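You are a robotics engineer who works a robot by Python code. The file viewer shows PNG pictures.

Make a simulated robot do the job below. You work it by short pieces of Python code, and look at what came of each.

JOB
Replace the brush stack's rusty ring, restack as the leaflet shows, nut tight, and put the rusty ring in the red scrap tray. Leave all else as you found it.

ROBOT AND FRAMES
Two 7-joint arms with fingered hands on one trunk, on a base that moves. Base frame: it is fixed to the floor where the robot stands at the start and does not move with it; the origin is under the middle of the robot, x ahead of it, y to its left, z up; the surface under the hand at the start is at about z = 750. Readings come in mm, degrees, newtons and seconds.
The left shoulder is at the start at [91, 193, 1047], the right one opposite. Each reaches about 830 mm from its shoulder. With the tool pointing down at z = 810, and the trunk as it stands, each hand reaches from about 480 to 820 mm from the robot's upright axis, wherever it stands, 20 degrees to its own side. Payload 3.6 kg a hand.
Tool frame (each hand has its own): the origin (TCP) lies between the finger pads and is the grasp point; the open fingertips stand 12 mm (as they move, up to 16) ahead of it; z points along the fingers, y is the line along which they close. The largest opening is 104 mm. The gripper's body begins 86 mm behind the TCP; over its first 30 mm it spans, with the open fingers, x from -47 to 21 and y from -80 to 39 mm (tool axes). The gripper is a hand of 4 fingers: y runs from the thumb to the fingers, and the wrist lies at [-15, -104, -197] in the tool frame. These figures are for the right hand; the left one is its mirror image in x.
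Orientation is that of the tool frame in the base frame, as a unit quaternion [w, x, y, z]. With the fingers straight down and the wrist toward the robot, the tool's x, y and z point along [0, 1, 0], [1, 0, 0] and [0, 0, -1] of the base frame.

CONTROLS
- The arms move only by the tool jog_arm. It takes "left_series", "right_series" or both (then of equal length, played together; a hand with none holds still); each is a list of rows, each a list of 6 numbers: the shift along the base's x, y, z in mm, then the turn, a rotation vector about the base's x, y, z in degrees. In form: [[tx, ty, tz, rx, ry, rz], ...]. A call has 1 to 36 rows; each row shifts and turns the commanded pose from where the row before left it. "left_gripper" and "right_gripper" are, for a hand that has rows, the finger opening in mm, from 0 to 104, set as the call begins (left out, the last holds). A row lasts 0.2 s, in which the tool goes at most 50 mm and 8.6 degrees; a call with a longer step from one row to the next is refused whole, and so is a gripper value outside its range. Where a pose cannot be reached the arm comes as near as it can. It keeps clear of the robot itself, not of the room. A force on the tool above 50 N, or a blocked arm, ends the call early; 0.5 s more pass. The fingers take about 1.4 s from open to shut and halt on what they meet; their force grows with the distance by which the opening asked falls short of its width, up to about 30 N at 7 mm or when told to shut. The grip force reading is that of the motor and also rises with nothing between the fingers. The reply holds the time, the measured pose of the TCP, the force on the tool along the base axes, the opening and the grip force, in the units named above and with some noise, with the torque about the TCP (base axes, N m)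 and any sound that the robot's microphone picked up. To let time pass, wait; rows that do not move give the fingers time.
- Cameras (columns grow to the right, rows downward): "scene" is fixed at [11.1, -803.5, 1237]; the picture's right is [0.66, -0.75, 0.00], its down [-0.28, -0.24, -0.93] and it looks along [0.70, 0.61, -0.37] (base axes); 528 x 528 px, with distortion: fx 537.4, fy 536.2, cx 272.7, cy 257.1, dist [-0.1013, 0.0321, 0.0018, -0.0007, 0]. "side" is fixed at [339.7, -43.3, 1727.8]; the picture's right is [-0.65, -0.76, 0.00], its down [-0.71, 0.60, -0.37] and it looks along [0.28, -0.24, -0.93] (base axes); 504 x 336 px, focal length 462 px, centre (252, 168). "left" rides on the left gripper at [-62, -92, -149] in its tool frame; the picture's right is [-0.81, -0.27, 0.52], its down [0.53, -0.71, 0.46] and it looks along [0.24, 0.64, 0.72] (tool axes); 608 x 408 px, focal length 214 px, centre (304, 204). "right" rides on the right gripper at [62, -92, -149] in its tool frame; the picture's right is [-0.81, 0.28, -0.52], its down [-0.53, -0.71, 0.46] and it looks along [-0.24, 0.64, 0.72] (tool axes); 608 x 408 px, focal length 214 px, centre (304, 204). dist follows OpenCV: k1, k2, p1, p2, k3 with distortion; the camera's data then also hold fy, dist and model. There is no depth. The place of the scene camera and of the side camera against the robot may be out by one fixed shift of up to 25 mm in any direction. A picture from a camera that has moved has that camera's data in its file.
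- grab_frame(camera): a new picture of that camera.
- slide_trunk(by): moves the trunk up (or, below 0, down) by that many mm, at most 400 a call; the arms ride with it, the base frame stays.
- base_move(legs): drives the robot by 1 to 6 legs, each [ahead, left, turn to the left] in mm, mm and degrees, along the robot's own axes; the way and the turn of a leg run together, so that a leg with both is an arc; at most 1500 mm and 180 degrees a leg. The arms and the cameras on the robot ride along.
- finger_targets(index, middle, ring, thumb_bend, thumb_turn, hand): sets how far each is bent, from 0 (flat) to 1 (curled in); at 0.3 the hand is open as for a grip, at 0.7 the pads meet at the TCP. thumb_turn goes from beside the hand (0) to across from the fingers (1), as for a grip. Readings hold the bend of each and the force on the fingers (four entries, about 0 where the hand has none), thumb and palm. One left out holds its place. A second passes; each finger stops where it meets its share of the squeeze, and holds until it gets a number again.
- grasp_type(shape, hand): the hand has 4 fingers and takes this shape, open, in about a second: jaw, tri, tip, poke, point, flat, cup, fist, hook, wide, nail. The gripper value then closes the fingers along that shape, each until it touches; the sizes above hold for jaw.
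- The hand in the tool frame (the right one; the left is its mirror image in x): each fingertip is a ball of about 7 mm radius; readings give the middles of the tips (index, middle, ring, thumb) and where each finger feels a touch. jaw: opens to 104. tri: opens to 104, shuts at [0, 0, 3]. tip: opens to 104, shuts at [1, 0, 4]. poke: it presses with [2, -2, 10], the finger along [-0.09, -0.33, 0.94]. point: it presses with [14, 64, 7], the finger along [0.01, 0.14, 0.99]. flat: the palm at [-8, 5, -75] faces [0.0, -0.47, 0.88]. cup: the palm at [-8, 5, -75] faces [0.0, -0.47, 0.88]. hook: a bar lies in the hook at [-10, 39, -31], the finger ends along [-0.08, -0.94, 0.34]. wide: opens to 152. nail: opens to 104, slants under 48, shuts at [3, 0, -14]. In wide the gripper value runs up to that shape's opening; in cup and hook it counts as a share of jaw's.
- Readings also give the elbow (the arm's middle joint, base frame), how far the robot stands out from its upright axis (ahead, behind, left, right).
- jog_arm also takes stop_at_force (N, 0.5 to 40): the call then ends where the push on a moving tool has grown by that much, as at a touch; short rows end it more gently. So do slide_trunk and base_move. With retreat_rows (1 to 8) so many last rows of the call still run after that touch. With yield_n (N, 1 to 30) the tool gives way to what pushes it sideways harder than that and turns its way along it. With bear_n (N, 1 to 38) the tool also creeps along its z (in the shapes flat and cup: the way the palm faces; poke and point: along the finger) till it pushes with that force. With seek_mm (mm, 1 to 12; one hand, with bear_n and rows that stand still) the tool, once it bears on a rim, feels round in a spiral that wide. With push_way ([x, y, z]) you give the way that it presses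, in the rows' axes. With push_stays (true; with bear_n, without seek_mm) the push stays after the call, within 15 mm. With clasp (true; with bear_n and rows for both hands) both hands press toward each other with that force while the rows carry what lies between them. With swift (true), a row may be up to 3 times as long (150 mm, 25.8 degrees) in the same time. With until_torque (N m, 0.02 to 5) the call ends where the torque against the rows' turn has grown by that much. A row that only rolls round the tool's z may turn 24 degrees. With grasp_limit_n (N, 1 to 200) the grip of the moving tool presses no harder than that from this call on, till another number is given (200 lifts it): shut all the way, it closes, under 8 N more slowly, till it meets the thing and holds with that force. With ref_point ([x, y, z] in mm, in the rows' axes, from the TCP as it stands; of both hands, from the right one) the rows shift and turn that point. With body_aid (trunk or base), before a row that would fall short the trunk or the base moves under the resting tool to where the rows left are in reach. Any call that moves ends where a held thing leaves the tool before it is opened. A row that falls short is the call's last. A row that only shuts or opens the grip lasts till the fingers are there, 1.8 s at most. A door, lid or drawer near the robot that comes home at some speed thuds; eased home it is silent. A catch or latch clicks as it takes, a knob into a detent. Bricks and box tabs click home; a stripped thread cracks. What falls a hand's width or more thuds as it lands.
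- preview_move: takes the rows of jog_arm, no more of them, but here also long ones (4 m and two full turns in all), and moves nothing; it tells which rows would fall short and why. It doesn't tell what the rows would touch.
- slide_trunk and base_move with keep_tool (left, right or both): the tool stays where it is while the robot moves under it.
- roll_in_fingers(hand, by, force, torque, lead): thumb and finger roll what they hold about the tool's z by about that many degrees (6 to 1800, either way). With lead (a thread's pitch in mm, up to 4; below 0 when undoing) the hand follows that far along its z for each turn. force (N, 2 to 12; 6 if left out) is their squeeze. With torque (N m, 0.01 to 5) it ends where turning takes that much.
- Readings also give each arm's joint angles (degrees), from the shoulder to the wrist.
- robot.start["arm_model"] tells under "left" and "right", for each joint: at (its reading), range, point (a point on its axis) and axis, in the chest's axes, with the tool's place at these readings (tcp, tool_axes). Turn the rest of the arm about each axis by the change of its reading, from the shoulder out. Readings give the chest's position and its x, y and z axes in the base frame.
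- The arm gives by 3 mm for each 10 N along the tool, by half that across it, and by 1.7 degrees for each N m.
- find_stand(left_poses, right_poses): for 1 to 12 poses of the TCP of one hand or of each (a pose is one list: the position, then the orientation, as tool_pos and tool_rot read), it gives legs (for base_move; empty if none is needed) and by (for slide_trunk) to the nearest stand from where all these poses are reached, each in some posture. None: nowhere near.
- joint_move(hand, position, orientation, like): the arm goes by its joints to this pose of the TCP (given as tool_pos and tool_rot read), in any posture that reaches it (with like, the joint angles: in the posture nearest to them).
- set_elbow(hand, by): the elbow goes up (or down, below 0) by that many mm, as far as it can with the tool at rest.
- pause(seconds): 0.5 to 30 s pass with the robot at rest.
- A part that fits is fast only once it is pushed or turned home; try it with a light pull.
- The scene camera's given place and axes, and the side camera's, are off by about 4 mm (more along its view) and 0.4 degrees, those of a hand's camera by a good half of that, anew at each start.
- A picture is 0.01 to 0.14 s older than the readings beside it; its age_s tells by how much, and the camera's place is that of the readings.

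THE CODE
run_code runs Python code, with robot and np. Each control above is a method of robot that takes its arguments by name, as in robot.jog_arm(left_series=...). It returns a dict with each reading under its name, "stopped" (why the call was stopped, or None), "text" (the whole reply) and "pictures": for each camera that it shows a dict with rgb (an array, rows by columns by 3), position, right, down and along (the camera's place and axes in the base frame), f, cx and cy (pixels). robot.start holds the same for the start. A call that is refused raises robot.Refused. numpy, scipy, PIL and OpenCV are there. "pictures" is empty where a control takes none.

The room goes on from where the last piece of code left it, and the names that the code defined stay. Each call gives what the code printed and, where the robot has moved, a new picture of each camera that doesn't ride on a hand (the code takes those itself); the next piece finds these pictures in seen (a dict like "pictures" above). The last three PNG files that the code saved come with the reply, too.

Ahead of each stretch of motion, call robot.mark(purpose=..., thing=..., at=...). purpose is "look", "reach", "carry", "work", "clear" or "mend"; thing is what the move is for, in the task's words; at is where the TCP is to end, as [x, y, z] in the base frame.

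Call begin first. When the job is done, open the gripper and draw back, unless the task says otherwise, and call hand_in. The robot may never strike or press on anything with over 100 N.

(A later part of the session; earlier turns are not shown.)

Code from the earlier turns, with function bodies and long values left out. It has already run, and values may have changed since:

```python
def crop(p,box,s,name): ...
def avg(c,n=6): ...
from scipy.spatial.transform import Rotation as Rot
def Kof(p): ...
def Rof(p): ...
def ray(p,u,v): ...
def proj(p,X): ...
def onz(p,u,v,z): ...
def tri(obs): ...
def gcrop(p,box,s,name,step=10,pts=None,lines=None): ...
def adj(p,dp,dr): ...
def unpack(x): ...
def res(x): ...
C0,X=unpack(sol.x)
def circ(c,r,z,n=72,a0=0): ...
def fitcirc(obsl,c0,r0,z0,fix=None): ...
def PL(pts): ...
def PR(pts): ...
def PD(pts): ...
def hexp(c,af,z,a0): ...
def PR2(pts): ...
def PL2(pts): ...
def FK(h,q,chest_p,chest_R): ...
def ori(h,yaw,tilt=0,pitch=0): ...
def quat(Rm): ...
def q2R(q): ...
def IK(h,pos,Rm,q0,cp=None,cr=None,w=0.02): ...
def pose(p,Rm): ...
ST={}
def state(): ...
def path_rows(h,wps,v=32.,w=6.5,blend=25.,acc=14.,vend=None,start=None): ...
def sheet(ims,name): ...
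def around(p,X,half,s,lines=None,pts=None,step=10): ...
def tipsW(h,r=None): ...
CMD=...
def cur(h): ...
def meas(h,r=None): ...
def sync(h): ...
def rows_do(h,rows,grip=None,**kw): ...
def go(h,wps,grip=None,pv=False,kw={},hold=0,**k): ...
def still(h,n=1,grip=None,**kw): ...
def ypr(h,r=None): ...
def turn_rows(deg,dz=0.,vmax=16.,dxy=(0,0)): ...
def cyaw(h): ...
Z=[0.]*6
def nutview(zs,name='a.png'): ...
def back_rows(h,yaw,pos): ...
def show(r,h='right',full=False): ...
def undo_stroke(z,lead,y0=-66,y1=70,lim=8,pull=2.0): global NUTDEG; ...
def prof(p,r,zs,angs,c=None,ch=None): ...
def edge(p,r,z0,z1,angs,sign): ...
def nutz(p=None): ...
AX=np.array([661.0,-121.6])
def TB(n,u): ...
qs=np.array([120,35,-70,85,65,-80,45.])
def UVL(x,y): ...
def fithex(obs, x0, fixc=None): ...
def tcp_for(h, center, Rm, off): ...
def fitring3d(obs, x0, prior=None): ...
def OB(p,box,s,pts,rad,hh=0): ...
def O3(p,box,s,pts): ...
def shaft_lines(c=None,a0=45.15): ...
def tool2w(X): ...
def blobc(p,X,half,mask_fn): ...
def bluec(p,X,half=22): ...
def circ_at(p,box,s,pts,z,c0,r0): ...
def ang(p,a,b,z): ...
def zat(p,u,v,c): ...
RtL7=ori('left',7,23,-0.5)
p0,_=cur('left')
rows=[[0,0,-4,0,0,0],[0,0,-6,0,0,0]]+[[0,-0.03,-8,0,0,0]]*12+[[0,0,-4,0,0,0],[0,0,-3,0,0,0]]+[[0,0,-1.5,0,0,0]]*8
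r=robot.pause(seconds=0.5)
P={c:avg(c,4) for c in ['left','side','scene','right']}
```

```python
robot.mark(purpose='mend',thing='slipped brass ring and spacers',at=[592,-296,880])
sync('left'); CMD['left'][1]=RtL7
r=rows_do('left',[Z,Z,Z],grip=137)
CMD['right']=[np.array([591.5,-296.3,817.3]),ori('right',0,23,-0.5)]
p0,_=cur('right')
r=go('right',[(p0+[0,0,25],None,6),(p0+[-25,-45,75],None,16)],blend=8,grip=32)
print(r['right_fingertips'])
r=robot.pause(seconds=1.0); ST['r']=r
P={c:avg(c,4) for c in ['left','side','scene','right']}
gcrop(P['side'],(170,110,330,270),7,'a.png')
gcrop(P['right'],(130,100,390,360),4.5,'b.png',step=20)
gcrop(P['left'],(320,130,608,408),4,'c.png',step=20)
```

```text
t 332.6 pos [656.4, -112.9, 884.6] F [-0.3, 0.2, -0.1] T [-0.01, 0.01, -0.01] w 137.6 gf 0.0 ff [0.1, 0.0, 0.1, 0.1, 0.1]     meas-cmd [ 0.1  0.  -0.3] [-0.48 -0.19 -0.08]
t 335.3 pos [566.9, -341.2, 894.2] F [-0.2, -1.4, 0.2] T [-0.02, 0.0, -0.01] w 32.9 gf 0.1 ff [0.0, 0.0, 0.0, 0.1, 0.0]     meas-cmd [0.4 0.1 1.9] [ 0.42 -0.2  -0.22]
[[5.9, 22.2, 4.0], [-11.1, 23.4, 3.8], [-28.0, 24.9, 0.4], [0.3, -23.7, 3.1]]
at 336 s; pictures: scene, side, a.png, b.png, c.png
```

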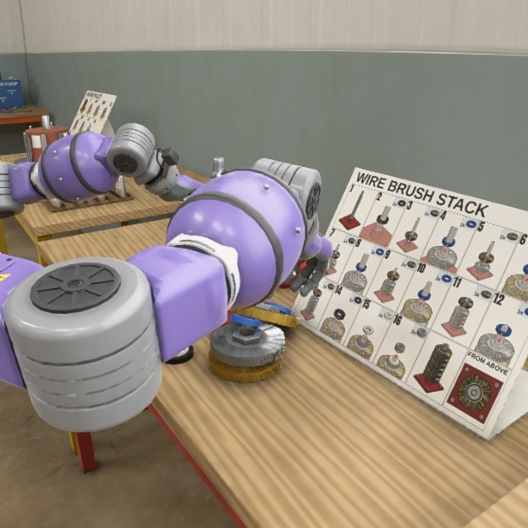

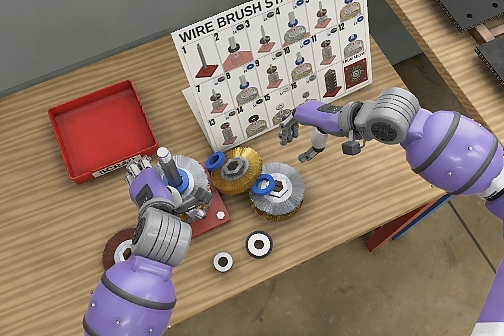

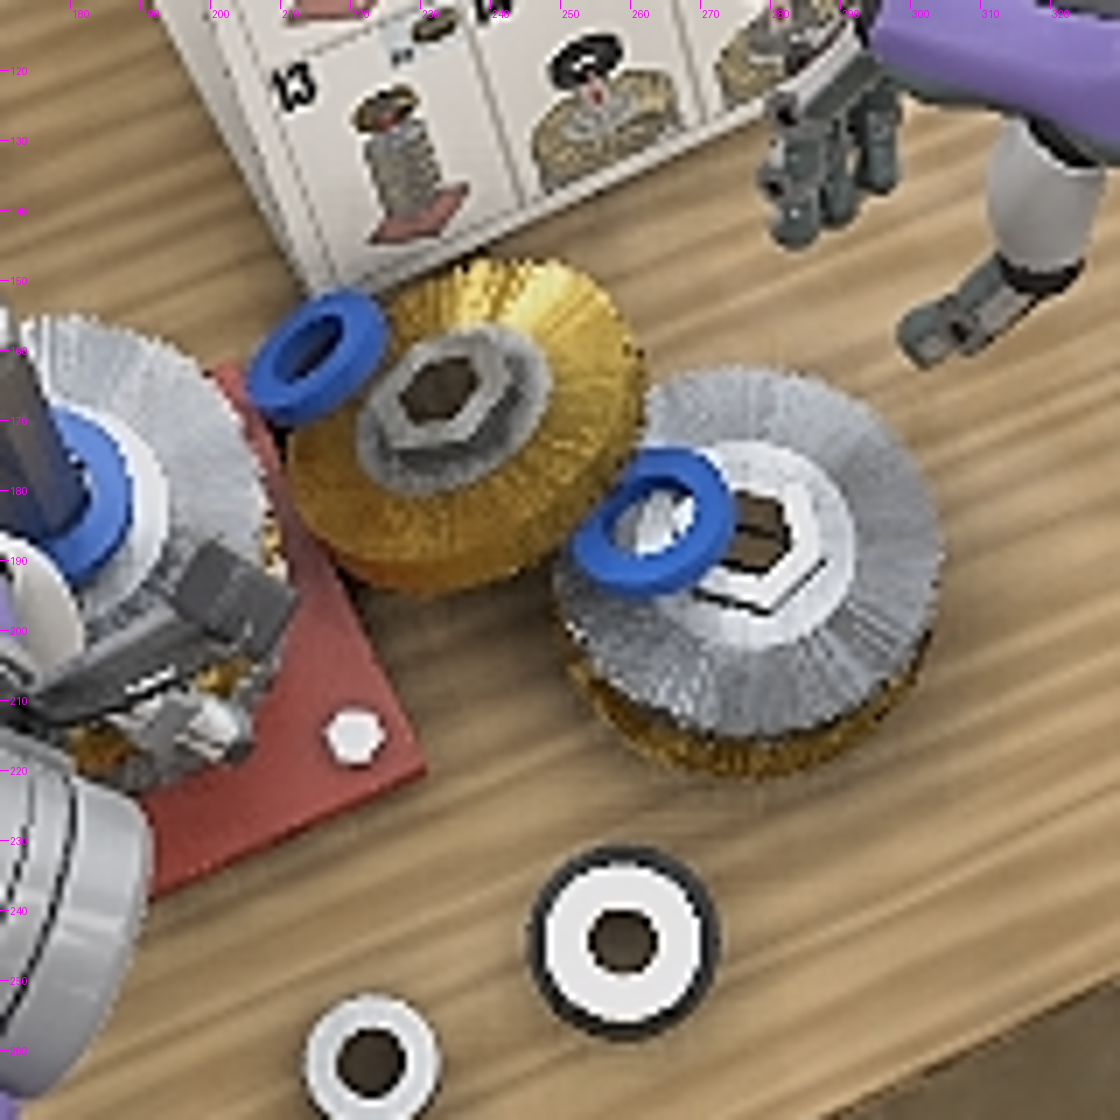

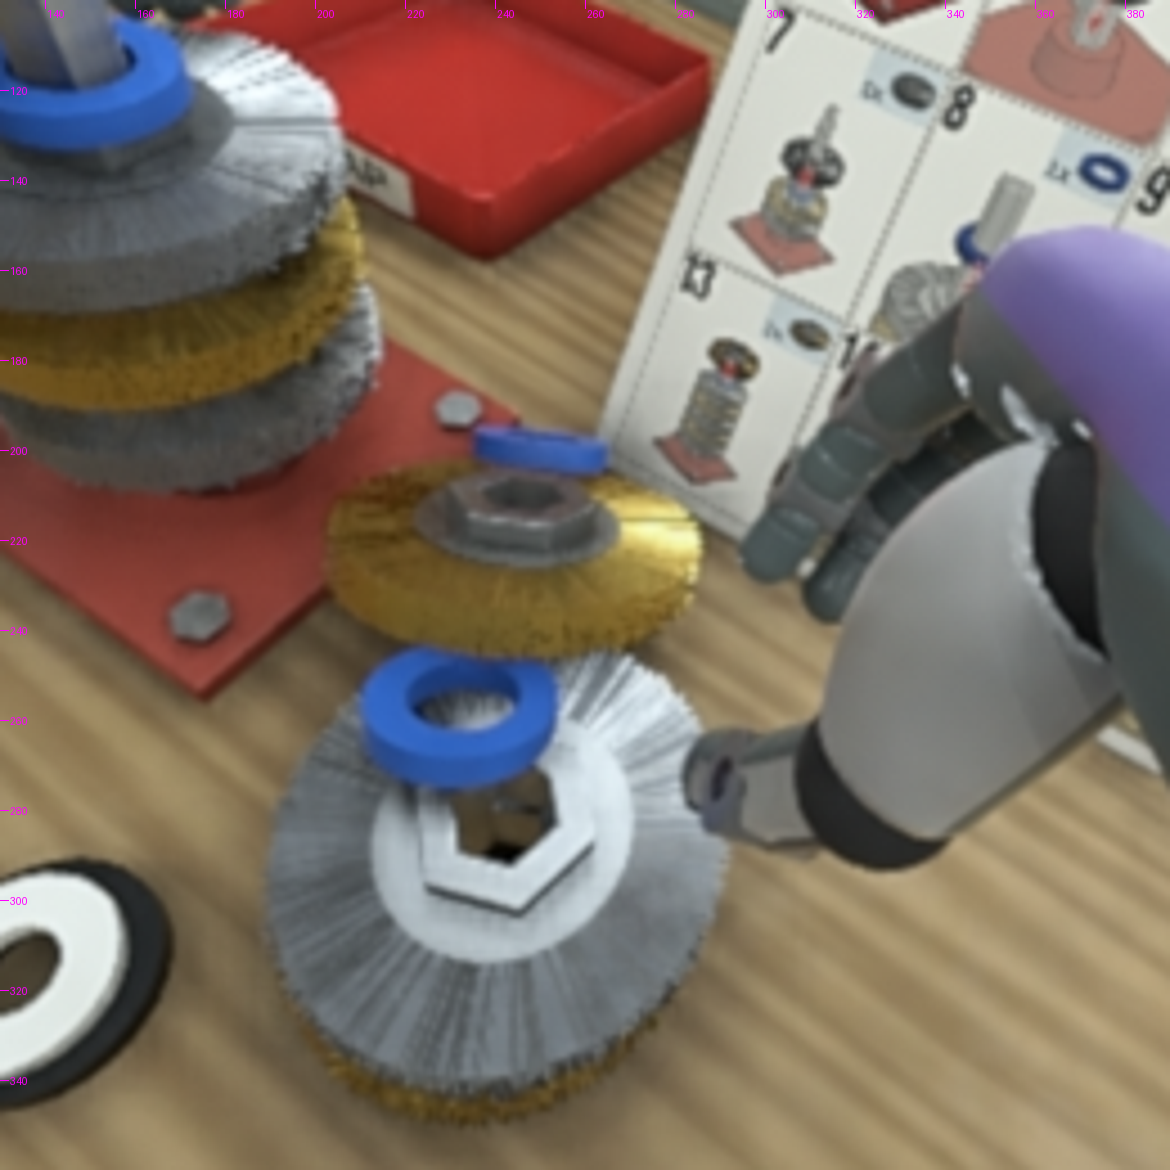

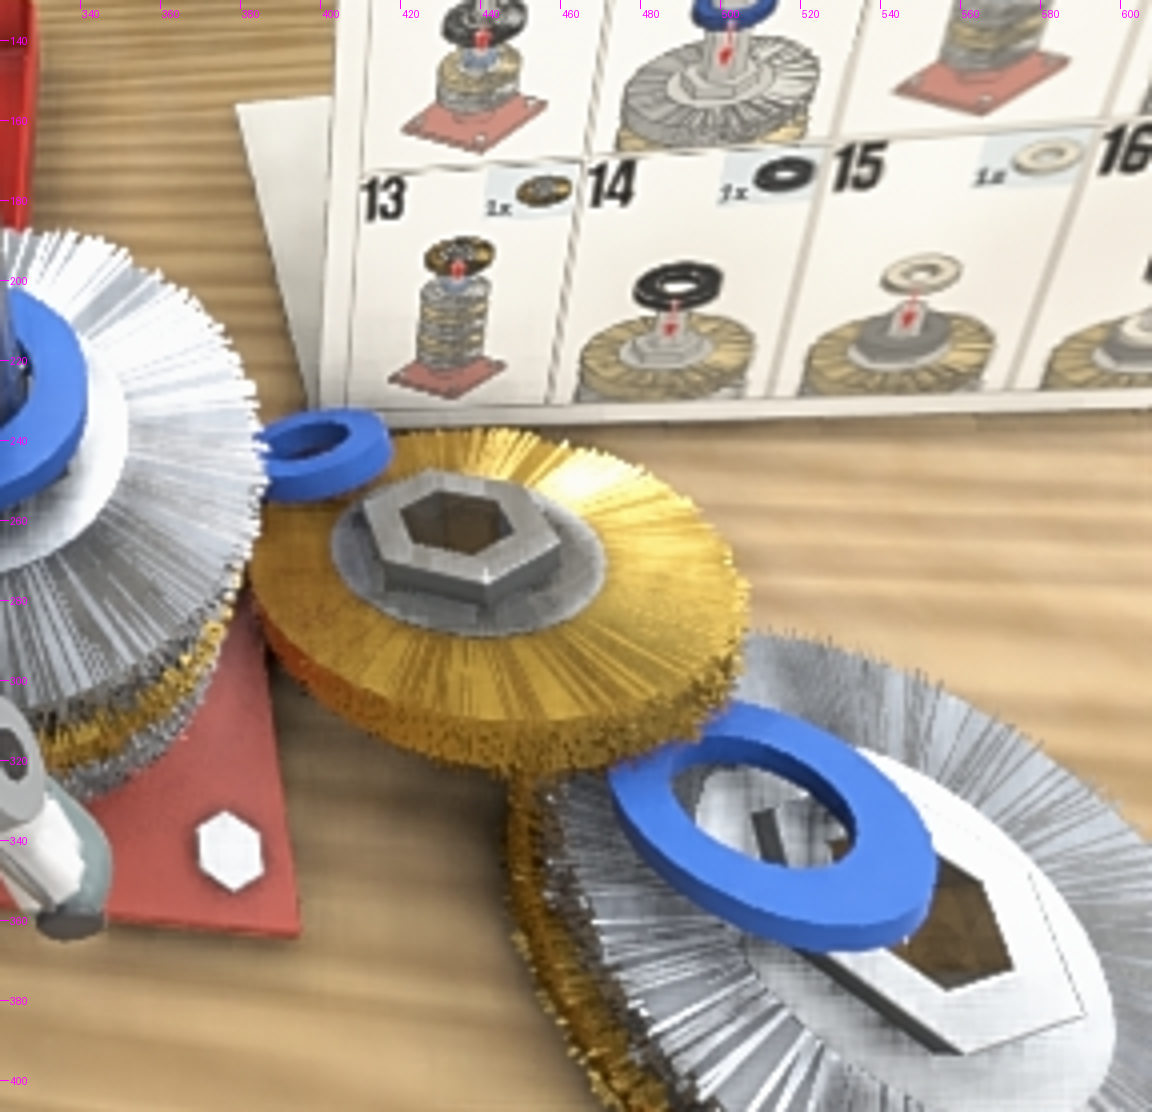

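```python
PM=dict(P); sd=dict(C0['side']); sd['rgb']=avg('side',8)['rgb']; pL=avg('left',6); pR=avg('right',6); sc=dict(C0['scene']); sc['rgb']=avg('scene',6)['rgb']
sheet([gcrop(sd,(198,143,234,179),16,None,step=5),gcrop(pL,(376,222,426,266),13,None,step=5),gcrop(pR,(222,180,276,222),10,None,step=5)],'a.png')
sheet([gcrop(sd,(245,166,283,204),14,None,step=5),gcrop(pL,(465,295,560,375),7,None),gcrop(pR,(202,232,262,285),10,None,step=5)],'b.png')
gcrop(sc,(200,285,320,390),9,'c.png')
```

```text
at 336 s; pictures: a.png, b.png, c.png
```

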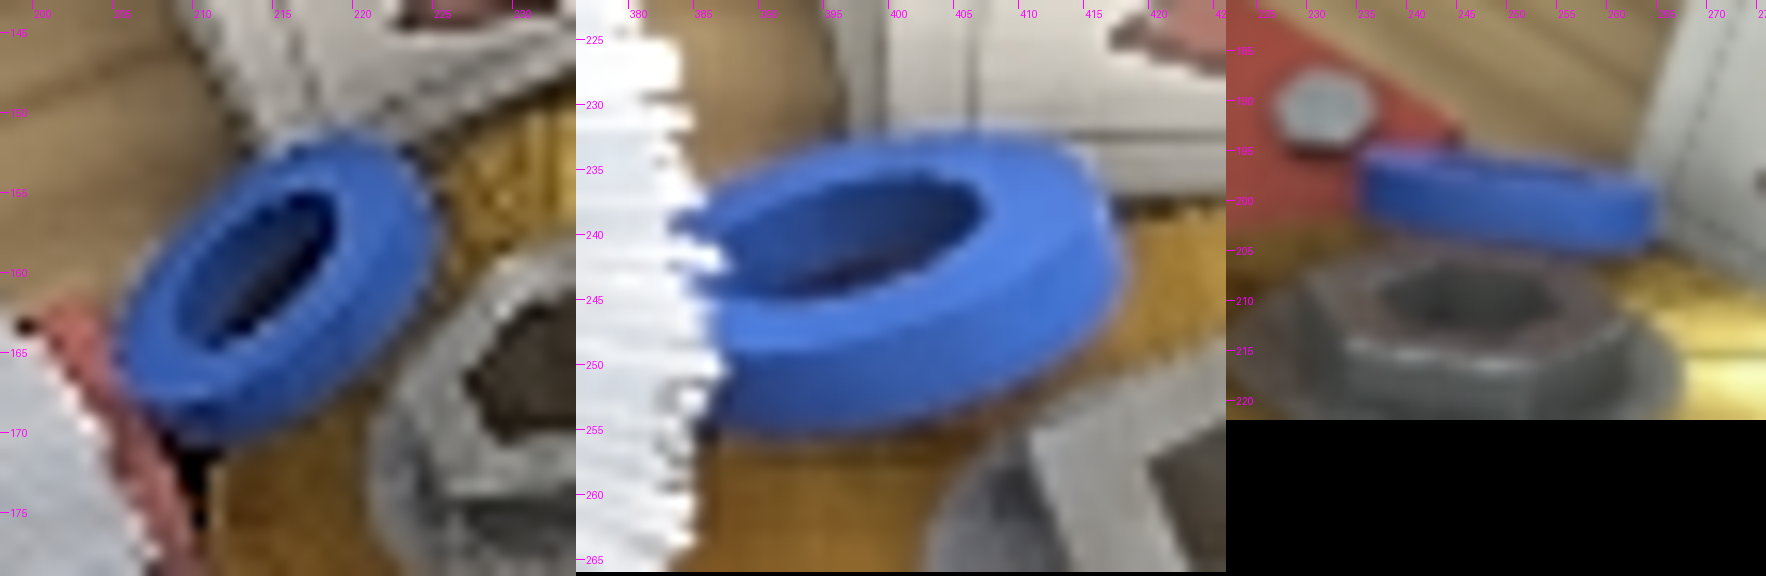

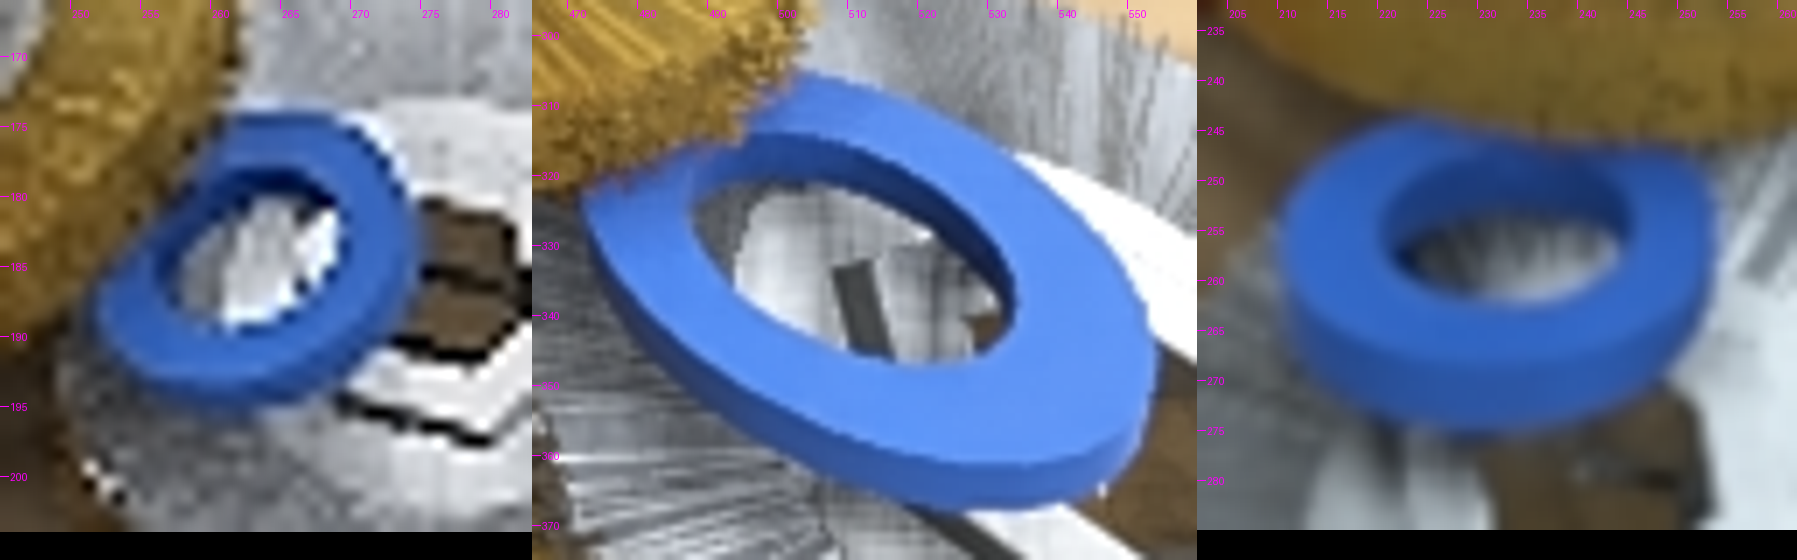

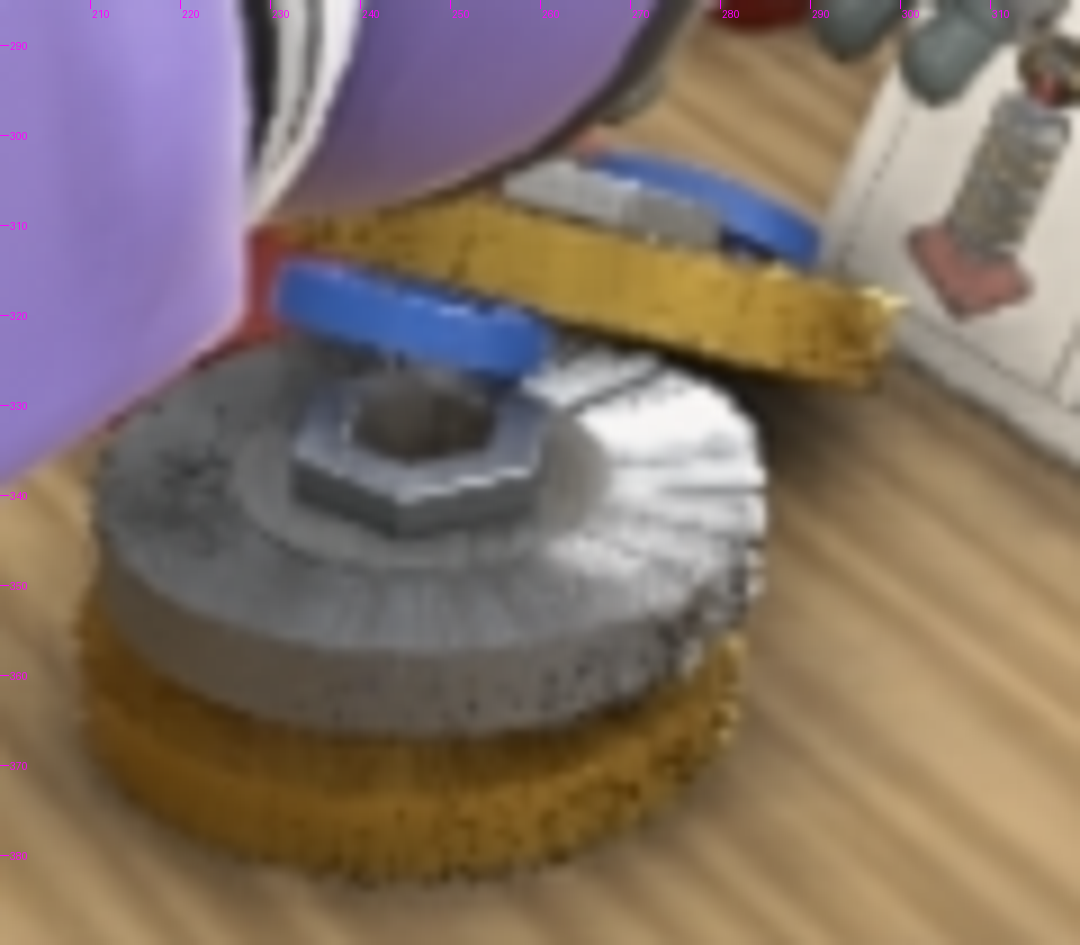

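```python
def OBo(p,box,s,pts,rad,hh=0,dx=0): return OB(p,box,s,[(x-dx,y) for x,y in pts],rad,hh)
def nrm(x): return Rot.from_rotvec(np.radians([x[3],x[4],0])).as_matrix()[:,2]
def rep(nm,x):
    n=nrm(x[0]); print(nm,x[0],'tilt',round(np.degrees(np.arccos(n[2])),1),'dips toward',round(np.degrees(np.arctan2(n[1],n[0]))),'rms',np.round(np.std(x[1]),2))
# brass 9
o=OB(sd,(170,110),7,[(357,440),(372,385),(420,342),(480,325),(530,340),(551,385),(530,440),(470,485),(410,493),(370,475)],33.2)+OB(sd,(170,110),7,[(290,460),(430,285),(490,260),(560,262),(620,300),(642,360),(400,566),(325,540)],57.3)
o+=OB(pR,(130,100),4.5,[(414,515),(440,545),(500,565),(570,562),(612,540),(617,515)],33.2)+OB(pR,(130,100),4.5,[(330,520),(370,480),(440,462),(620,475),(680,505),(703,545)],57.3)
o+=OB(pL,(320,130),4,[(332,545),(350,505),(560,500),(598,535),(605,570),(570,615),(490,636),(410,625),(350,590)],33.2)+OB(pL,(320,130),4,[(252,575),(290,635),(370,690),(480,718),(590,718),(680,690),(740,635),(745,580),(700,510),(610,455),(500,430),(400,432)],57.3)
B9=fitring3d(o,[650,-255,790,-15,20]); rep('brass9 rim top',B9)
# sp10
o=OBo(sd,(198,143),16,[(118,365),(140,290),(200,215),(270,155),(335,133),(380,160),(385,215),(330,300),(250,375),(170,405)],25)+OBo(sd,(198,143),16,[(175,320),(205,260),(260,210),(320,190),(338,215),(305,285),(215,352)],14.4)
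o+=OBo(pL,(376,222),13,[(715,185),(820,145),(950,130),(1050,140),(1092,180),(1070,240),(980,300),(860,342),(740,352)],25,0,576)+OBo(pL,(376,222),13,[(720,225),(800,190),(920,172),(985,200),(965,245),(860,290),(760,298)],14.4,0,576)
o+=OBo(pL,(376,222),13,[(1125,280),(1060,355),(940,415),(800,440),(720,435)],25,-11.5,576)
o+=OBo(pR,(222,180),10,[(1420,230),(1520,245),(1600,256)],25,-11.5,1226)
S10=fitring3d(o,[690,-225,785,-20,30]); rep('sp10 top',S10)
# sp12
o=OBo(sd,(245,166),14,[(95,310),(120,360),(190,385),(270,370),(350,310),(395,220),(380,150),(310,115),(230,120)],25)+OBo(sd,(245,166),14,[(155,270),(180,215),(260,170),(320,178),(347,225),(310,295),(230,335),(175,315)],14.4)
o+=OBo(pL,(465,295),7,[(583,200),(620,275),(720,370),(850,440),(1000,465),(1110,440),(1155,370),(1120,260),(1020,160),(900,95),(810,74)],25,0,532)+OBo(pL,(465,295),7,[(692,210),(720,150),(800,133),(900,165),(990,240),(1015,310),(980,358),(900,364),(790,325),(720,265)],14.4,0,532)
o+=OBo(pR,(202,232),10,[(1280,240),(1310,170),(1390,120),(1690,170),(1715,230),(1680,305),(1580,355),(1470,368),(1370,345),(1305,300)],25,0,1197)+OBo(pR,(202,232),10,[(1380,230),(1410,175),(1500,150),(1590,165),(1636,215),(1600,275),(1510,303),(1420,280)],14.4,0,1197)
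S12=fitring3d(o,[595,-285,810,-10,15]); rep('sp12 top',S12)
# steel 11 and brass 13
o=OB(sd,(170,110),7,[(750,441),(820,465),(854,540),(830,610),(760,644),(700,635)],33.2)+OB(sd,(170,110),7,[(700,370),(800,372),(890,425),(940,520),(930,630),(860,705),(760,735),(640,705),(570,630),(555,570)],57.3)
o+=OB(pR,(130,100),4.5,[(372,850),(400,925),(480,961),(570,935),(625,860),(630,790),(590,735)],33.2)+OB(pR,(130,100),4.5,[(268,880),(290,790),(350,700),(290,990),(380,1070),(500,1090),(620,1030),(705,920),(725,860),(690,700),(620,655)],57.3)
S11=fitring3d(o,[570,-305,793,0,0]); rep('steel11 rim top',S11)
print('brass13',circ_at(sd,(170,110),7,[(572,680),(620,738),(690,772),(770,778),(850,745),(915,680)],755,[565,-300],57))
print('leaflet corner',onz(sd,216,155.5,751),onz(pL,399.5,238,751),'foot line',onz(pL,600,235,751))
```

```text
brass9 rim top [ 644.8 -247.1  792.2   -7.2   28.6] tilt 29.5 dips toward 14 rms 1.66
sp10 top [ 696.7 -228.5  773.6   -9.3   43.6] tilt 44.6 dips toward 12 rms 1.75
sp12 top [ 574.4 -264.8  811.8   -4.8   25.5] tilt 25.9 dips toward 11 rms 1.14
steel11 rim top [ 551.2 -286.8  798.3   -4.4   -2.5] tilt 5.1 dips toward 120 rms 1.41
brass13 [ 552.3 -286.5   60.6]
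leaflet corner [ 710.65 -244.6   751.  ] [ 709.35 -242.04  751.  ] foot line [ 652.02 -477.74  751.  ]
at 336 s; pictures: none, as the robot has not moved
```

```python
CP=np.array(ST['r']['chest position']);CR=np.array(ST['r']['chest axes']).T
qn=np.array(ST['r']['right_joint angles']); print(qn)
for pitch in (15,22,29):
    for lean in (0,10):
        q,e,pts=IK('right',np.array([615,-254,806.]),ori('right',14,lean,pitch),qs); print(pitch,lean,np.round(q),round(e,1),np.round(pts[3]))
# single-camera fits, to see the spread
oS=OB(sd,(170,110),7,[(357,440),(372,385),(420,342),(480,325),(530,340),(551,385),(530,440),(470,485),(410,493),(370,475)],33.2)+OB(sd,(170,110),7,[(290,460),(430,285),(490,260),(560,262),(620,300),(642,360),(400,566),(325,540)],57.3)
oL=OB(pL,(320,130),4,[(332,545),(350,505),(560,500),(598,535),(605,570),(570,615),(490,636),(410,625),(350,590)],33.2)+OB(pL,(320,130),4,[(252,575),(290,635),(370,690),(480,718),(590,718),(680,690),(740,635),(745,580),(700,510),(610,455),(500,430),(400,432)],57.3)
for nm,o in (('side',oS),('left',oL),('side+left',oS+oL)): rep(nm,fitring3d(o,B9[0]))
print('bore mouth',tri([(sd,170+438/7,110+389/7),(pL,320+457/4,130+523/4),(pR,130+523/4.5,100+496/4.5)]))
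print('steel11 bore mouth',tri([(sd,170+757/7,110+532/7),(pR,130+503/4.5,100+815/4.5),(sc,200+422/9,285+422/9)]))
print('bolt B',tri([(sd,220.6,215.2),(pL,320+230/4,130+850/4),(pR,130+199/4.5,100+615/4.5)]), onz(pR,130+199/4.5,100+615/4.5,765.5),onz(pL,320+230/4,130+850/4,765.5))
```

```text
[107.4  78.3 -64.6  97.4  95.  -55.2  24.1]
15 0 [115.  50. -78.  84.  75. -73.  20.] 0.0 [ 313. -413. 1010.]
15 10 [112.  51. -73.  79.  84. -71.  17.] 0.0 [ 307. -417. 1002.]
22 0 [119.  45. -83.  75.  81. -77.  16.] 0.0 [ 333. -393. 1023.]
22 10 [117.  46. -79.  71.  88. -76.  14.] 0.0 [ 328. -398. 1015.]
29 0 [122.  39. -88.  66.  86. -82.  12.] 0.0 [ 352. -369. 1033.]
29 10 [120.  40. -84.  61.  93. -81.  11.] 0.0 [ 348. -373. 1026.]
side [ 636.7 -243.4  819.5   -6.4   30.4] tilt 31.1 dips toward 12 rms 1.48
left [ 643.6 -244.6  796.    -6.1   28.7] tilt 29.3 dips toward 12 rms 0.64
side+left [ 645.9 -248.5  789.1   -7.3   27.5] tilt 28.5 dips toward 15 rms 1.59
bore mouth (array([ 649.35, -245.68,  799.77]), [array([0.1, 0.9]), array([ 0.1, -0.7]), array([ 0.7, -0.4])])
steel11 bore mouth (array([ 551.16, -288.48,  805.89]), [array([-0.1,  0.6]), array([ 1.7, -0.4]), array([-0.4, -0.3])])
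bolt B (array([ 589.57, -161.66,  766.37]), [array([-0.2,  0.6]), array([ 1. , -0.4]), array([ 0.2, -0.3])]) [ 589.41 -161.14  765.5 ] [ 589.46 -160.57  765.5 ]
at 336 s; pictures: none, as the robot has not moved
```

```python
n9=nrm([0,0,0,-6.6,28.6]); M9=np.array([649.4,-245.7,799.8]); C9=M9-8.5*n9
d9=np.array([n9[0]*n9[2],n9[1]*n9[2],-(n9[0]**2+n9[1]**2)]); d9/=np.linalg.norm(d9); print(n9,d9)
Rw=ori('right',13,0,24)
idx_t=C9-1.5*d9-2.0*n9
gw=tcp_for('right',idx_t,Rw,[0,33.8,3.8]); print(gw)
robot.mark(purpose='mend',thing='leaning brass ring',at=gw.tolist())
r=robot.grasp_type(shape='tip',hand='right'); show(r)
r=go('right',[(gw+n9*30+[-12,-12,22],Rw),(gw+n9*26,None,10)],grip=55,blend=10,pv=True,hold=1); assert not r['stopped']
print(r['right_fingertips']); print(tipsW('right'))
P={c:avg(c,4) for c in ['left','side','right']}
def ringlines(C,n,rs):
    a=np.cross(n,[0,0,1.]); a=a/np.linalg.norm(a) if np.linalg.norm(a)>1e-6 else np.array([1.,0,0]); b=np.cross(n,a); t=np.linspace(0,2*np.pi,60)
    return [C+hh*n+rr*(np.outer(np.cos(t),a)+np.outer(np.sin(t),b)) for rr,hh in rs]
ls=ringlines(C9,n9,[(57.3,0),(33.2,0),(13,8.5)])
sheet([around(P['right'],C9+[-15,0,15],75,5,ls,tipsW('right')),around(P['left'],C9+[-15,0,25],90,4.5,ls,tipsW('right'))],'a.png')
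```

```text
[0.48 0.11 0.87] [ 0.85  0.2  -0.49]
[ 614.53 -253.75  808.6 ]
t 337.2 pos [566.9, -340.8, 894.0] F [0.2, -0.3, -0.6] T [-0.04, -0.05, 0.0] w 98.5 gf 0.1 ff [0.0, 0.1, 0.1, 0.1, 0.1]  12 rows; every row is in reach
t 339.8 pos [627.6, -251.3, 833.3] F [0.1, 0.0, -0.2] T [-0.02, 0.02, 0.0] w 55.1 gf 0.0 ff [0.0, 0.1, 0.0, 0.1, 0.0]     meas-cmd [ 0.65 -0.42  2.04] [ 0.24 -0.57 -0.09]
[[-1.3, 34.9, 4.4], [-9.1, -3.5, -47.1], [-25.2, -6.4, -55.7], [0.2, -35.9, 2.7]]
[[ 657.4  -245.77  815.4 ]
 [ 644.75 -256.79  877.9 ]
 [ 649.08 -272.33  886.92]
 [ 594.4  -258.73  845.08]]
at 340 s; pictures: scene, side, a.png
```

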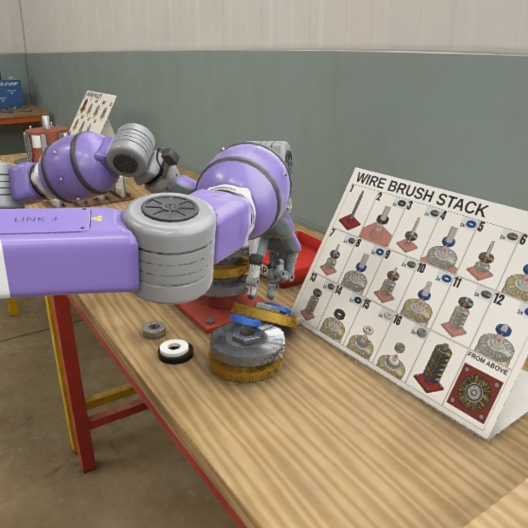

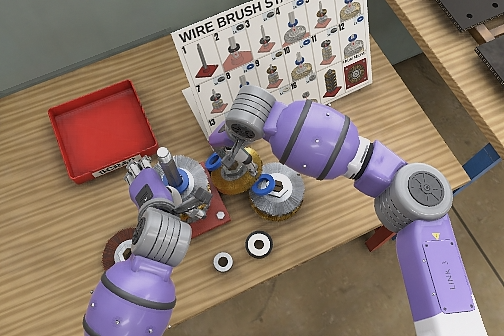

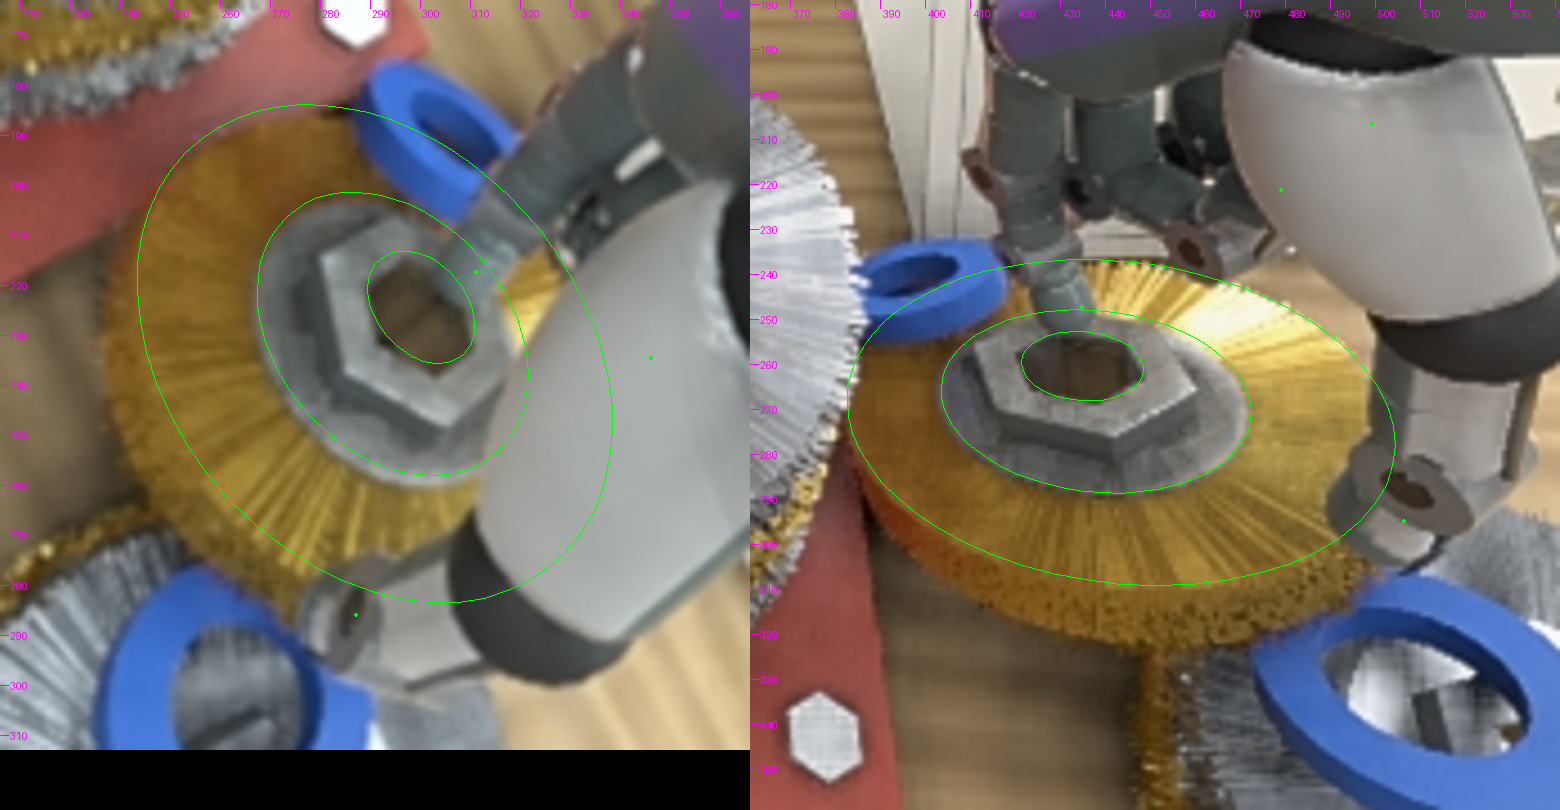

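```python
import inspect
pr=avg('right',4); pl=avg('left',4); ps=avg('scene',4); pd=avg('side',4)
sd=dict(C0['side']); sd['rgb']=pd['rgb']; sc=dict(C0['scene']); sc['rgb']=ps['rgb']
sheet([gcrop(pr,(0,0,608,408),1.5,None,step=50),gcrop(pl,(0,0,608,408),1.5,None,step=50)],'a.png')
sheet([around(sd,[620,-220,780],70,6),around(sc,[620,-220,830],90,4.7)],'b.png')
sheet([gcrop(sd,(0,0,504,336),2,None,step=50),gcrop(sc,(0,0,528,528),1.3,None,step=50)],'c.png')
print(ST['r']['text'])
```

```text
clock: 339.8
left_tool_pos: [656.4, -112.7, 884.7]
left_tool_rot: [0.152, 0.65, 0.733, -0.129]
left_force: [-0.1, 0.0, -0.5]
left_ft_torque: [-0.02, -0.02, -0.03]
left_grip_width: 137.6
left_gripper_force: 0.0
left_shape: wide
left_bend: [0.2, 0.21, 0.19, 0.0, 1.0]
left_finger forces: [0.0, 0.1, 0.0, 0.0, 0.0, 0.0]
left_fingertips: [[-6.0, 75.1, -7.4], [11.4, 76.1, -7.4], [27.8, 76.0, -9.6], [0.1, -77.0, -8.1]]
left_joint angles: [111.1, 6.7, -65.4, 78.2, 40.6, -76.8, 78.2]
left_elbow: [398.8, 202.3, 977.9]
right_tool_pos: [627.6, -251.3, 833.3]
right_tool_rot: [-0.127, 0.61, 0.766, -0.158]
right_force: [0.1, 0.0, -0.2]
right_ft_torque: [-0.02, 0.02, 0.0]
right_grip_width: 55.1
right_gripper_force: 0.0
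right_shape: tip
right_bend: [0.49, 0.93, 0.95, 0.49, 1.0]
right_finger forces: [0.0, 0.1, 0.0, 0.0, 0.1, 0.0]
right_fingertips: [[-1.3, 34.9, 4.4], [-9.1, -3.5, -47.1], [-25.2, -6.4, -55.7], [0.2, -35.9, 2.7]]
right_joint angles: [119.4, 40.7, -76.3, 68.9, 79.0, -84.1, 14.2]
right_elbow: [345.2, -376.0, 1023.2]
right joints allow a turn about the tool's z of: [80.0, -50.0]
trunk travel left (down, up): [-274.0, 262.0]
robot x, y, heading: [-3.1, 3.5, 0.1]
stands out: [743.0, 289.0, 275.0, 444.0]
chest position: [75.0, -0.5, 1056.3]
chest axes: [[0.8129, 0.0, -0.5824], [0.0, 1.0, 0.0], [0.5824, 0.0, 0.8129]]
at 340 s; pictures: a.png, b.png, c.png
```

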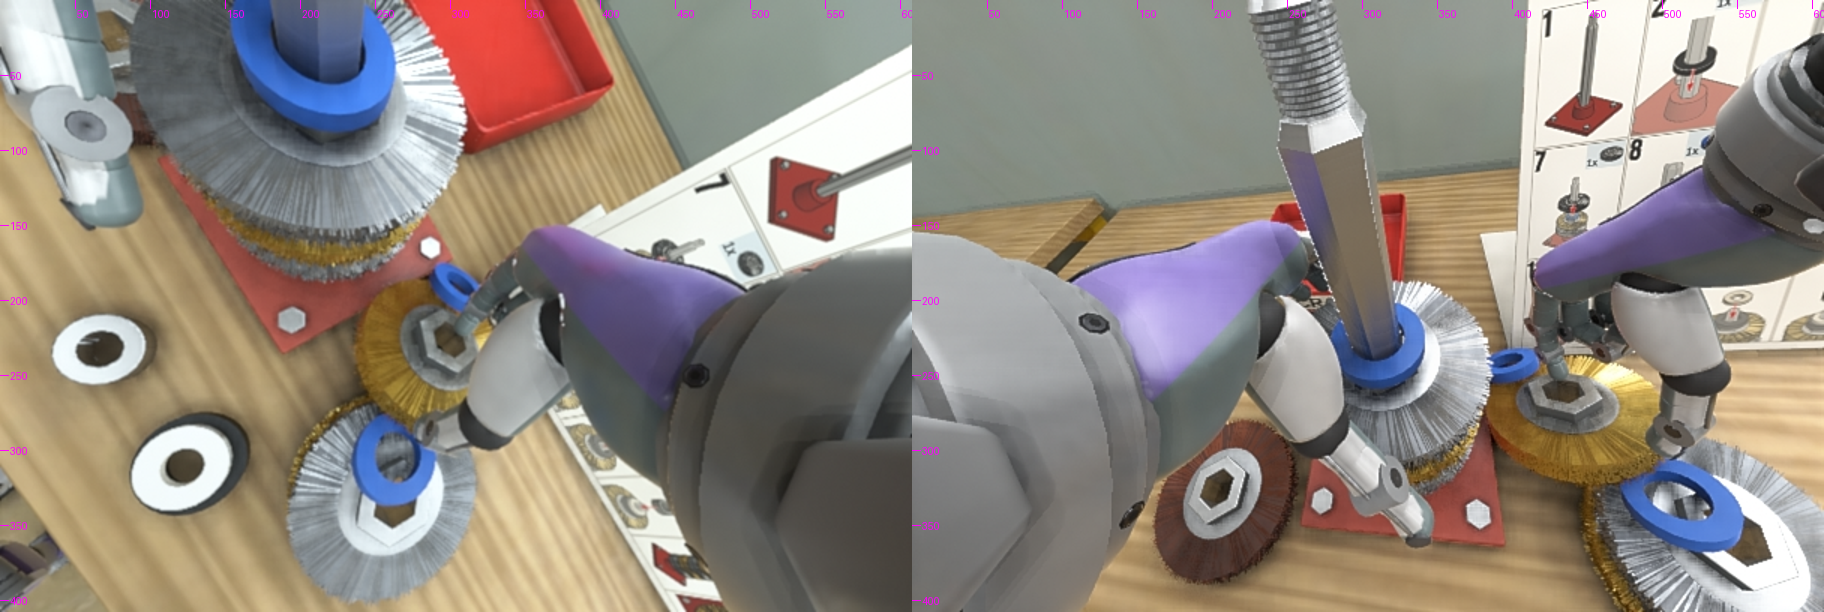

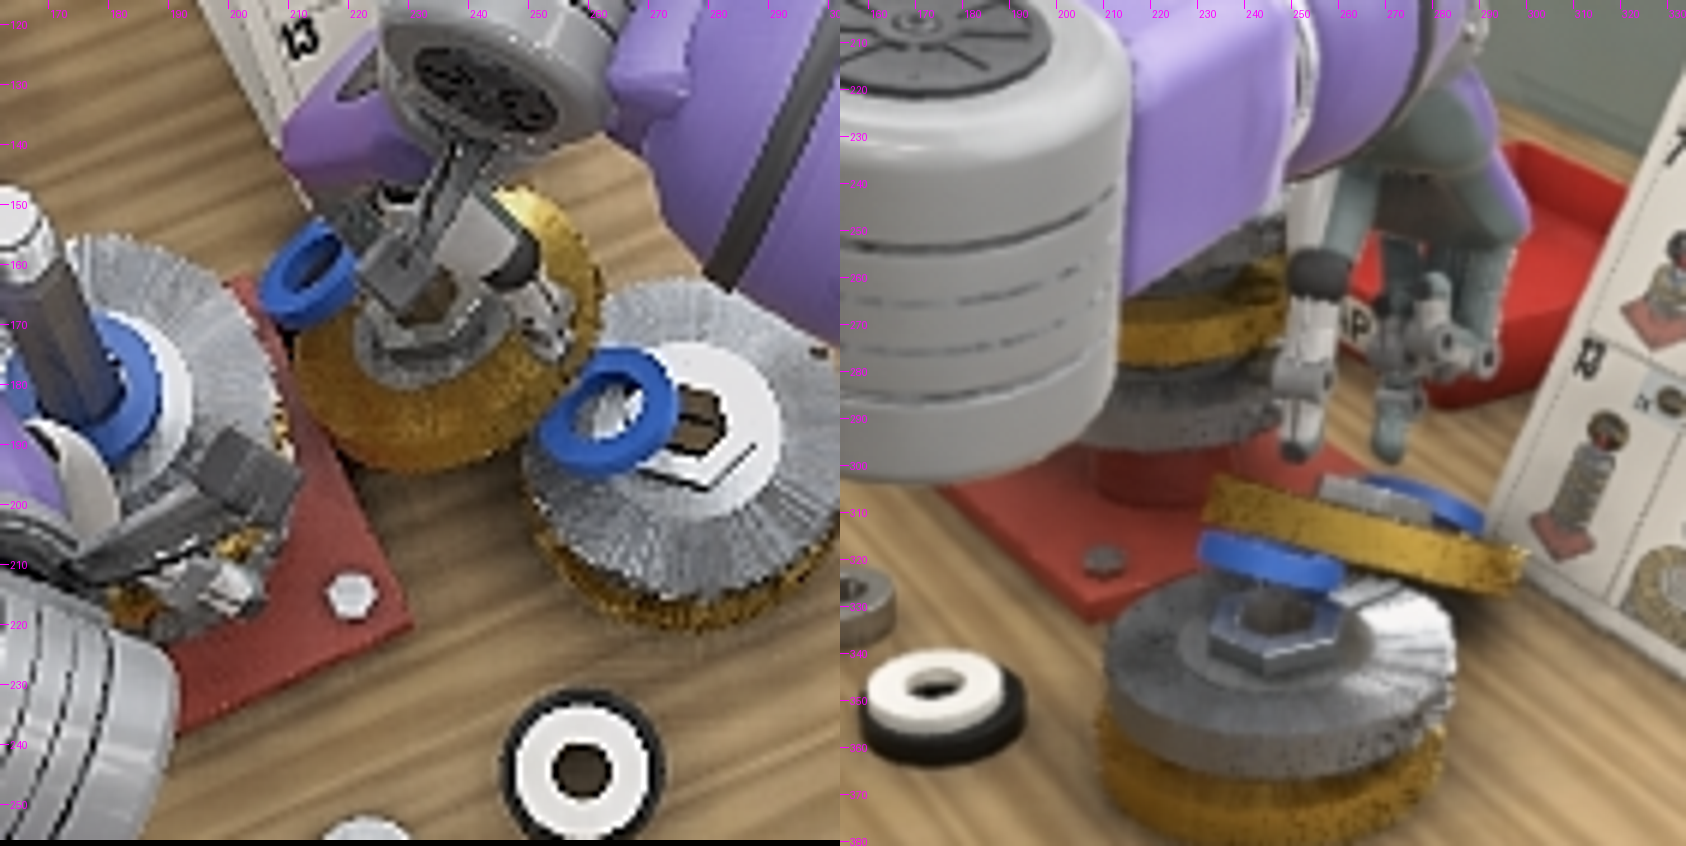

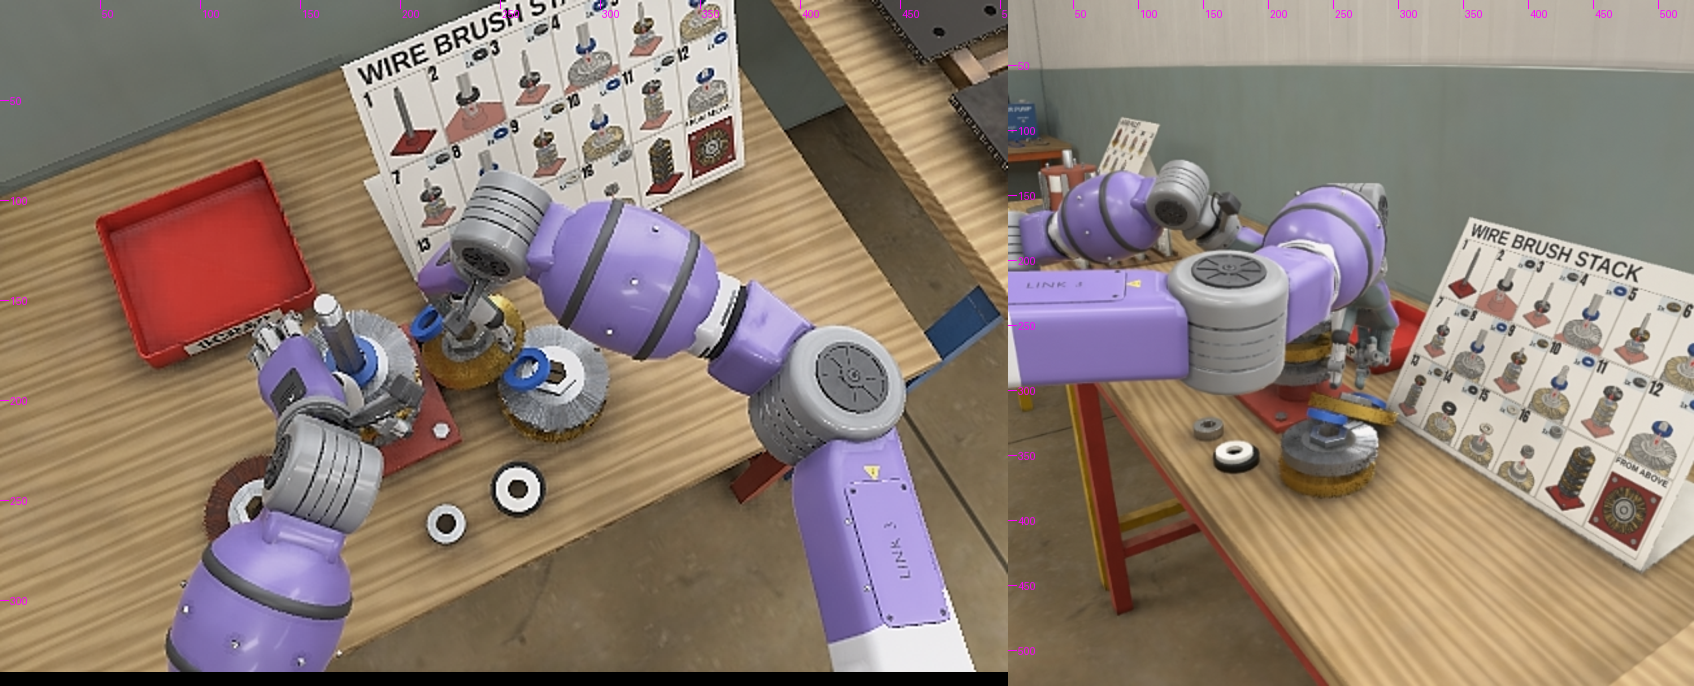

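```python
print(C9,M9,n9,d9,gw)
tp=tipsW('right'); print(tp)
L=[np.array([tp[0],tp[0]-26*n9]),np.array([tp[3],tp[3]-26*n9])]+ringlines(C9,n9,[(57.3,0),(57.3,-16.5),(13,8.5)])
sheet([around(pr,M9,45,9,lines=L),around(pl,M9,60,6.75,lines=L)],'a.png')
sheet([around(sd,M9,30,13,lines=L),around(sc,M9,45,9,lines=L)],'b.png')
```

```text
[ 645.34 -246.64  792.39] [ 649.4 -245.7  799.8] [0.48 0.11 0.87] [ 0.85  0.2  -0.49] [ 614.53 -253.75  808.6 ]
[[ 657.4  -245.77  815.4 ]
 [ 644.75 -256.79  877.9 ]
 [ 649.08 -272.33  886.92]
 [ 594.4  -258.73  845.08]]
(h, pos, Rm, q0, cp=None, cr=None, w=0.02)
(h, q, chest_p, chest_R)
at 340 s; pictures: a.png, b.png
```

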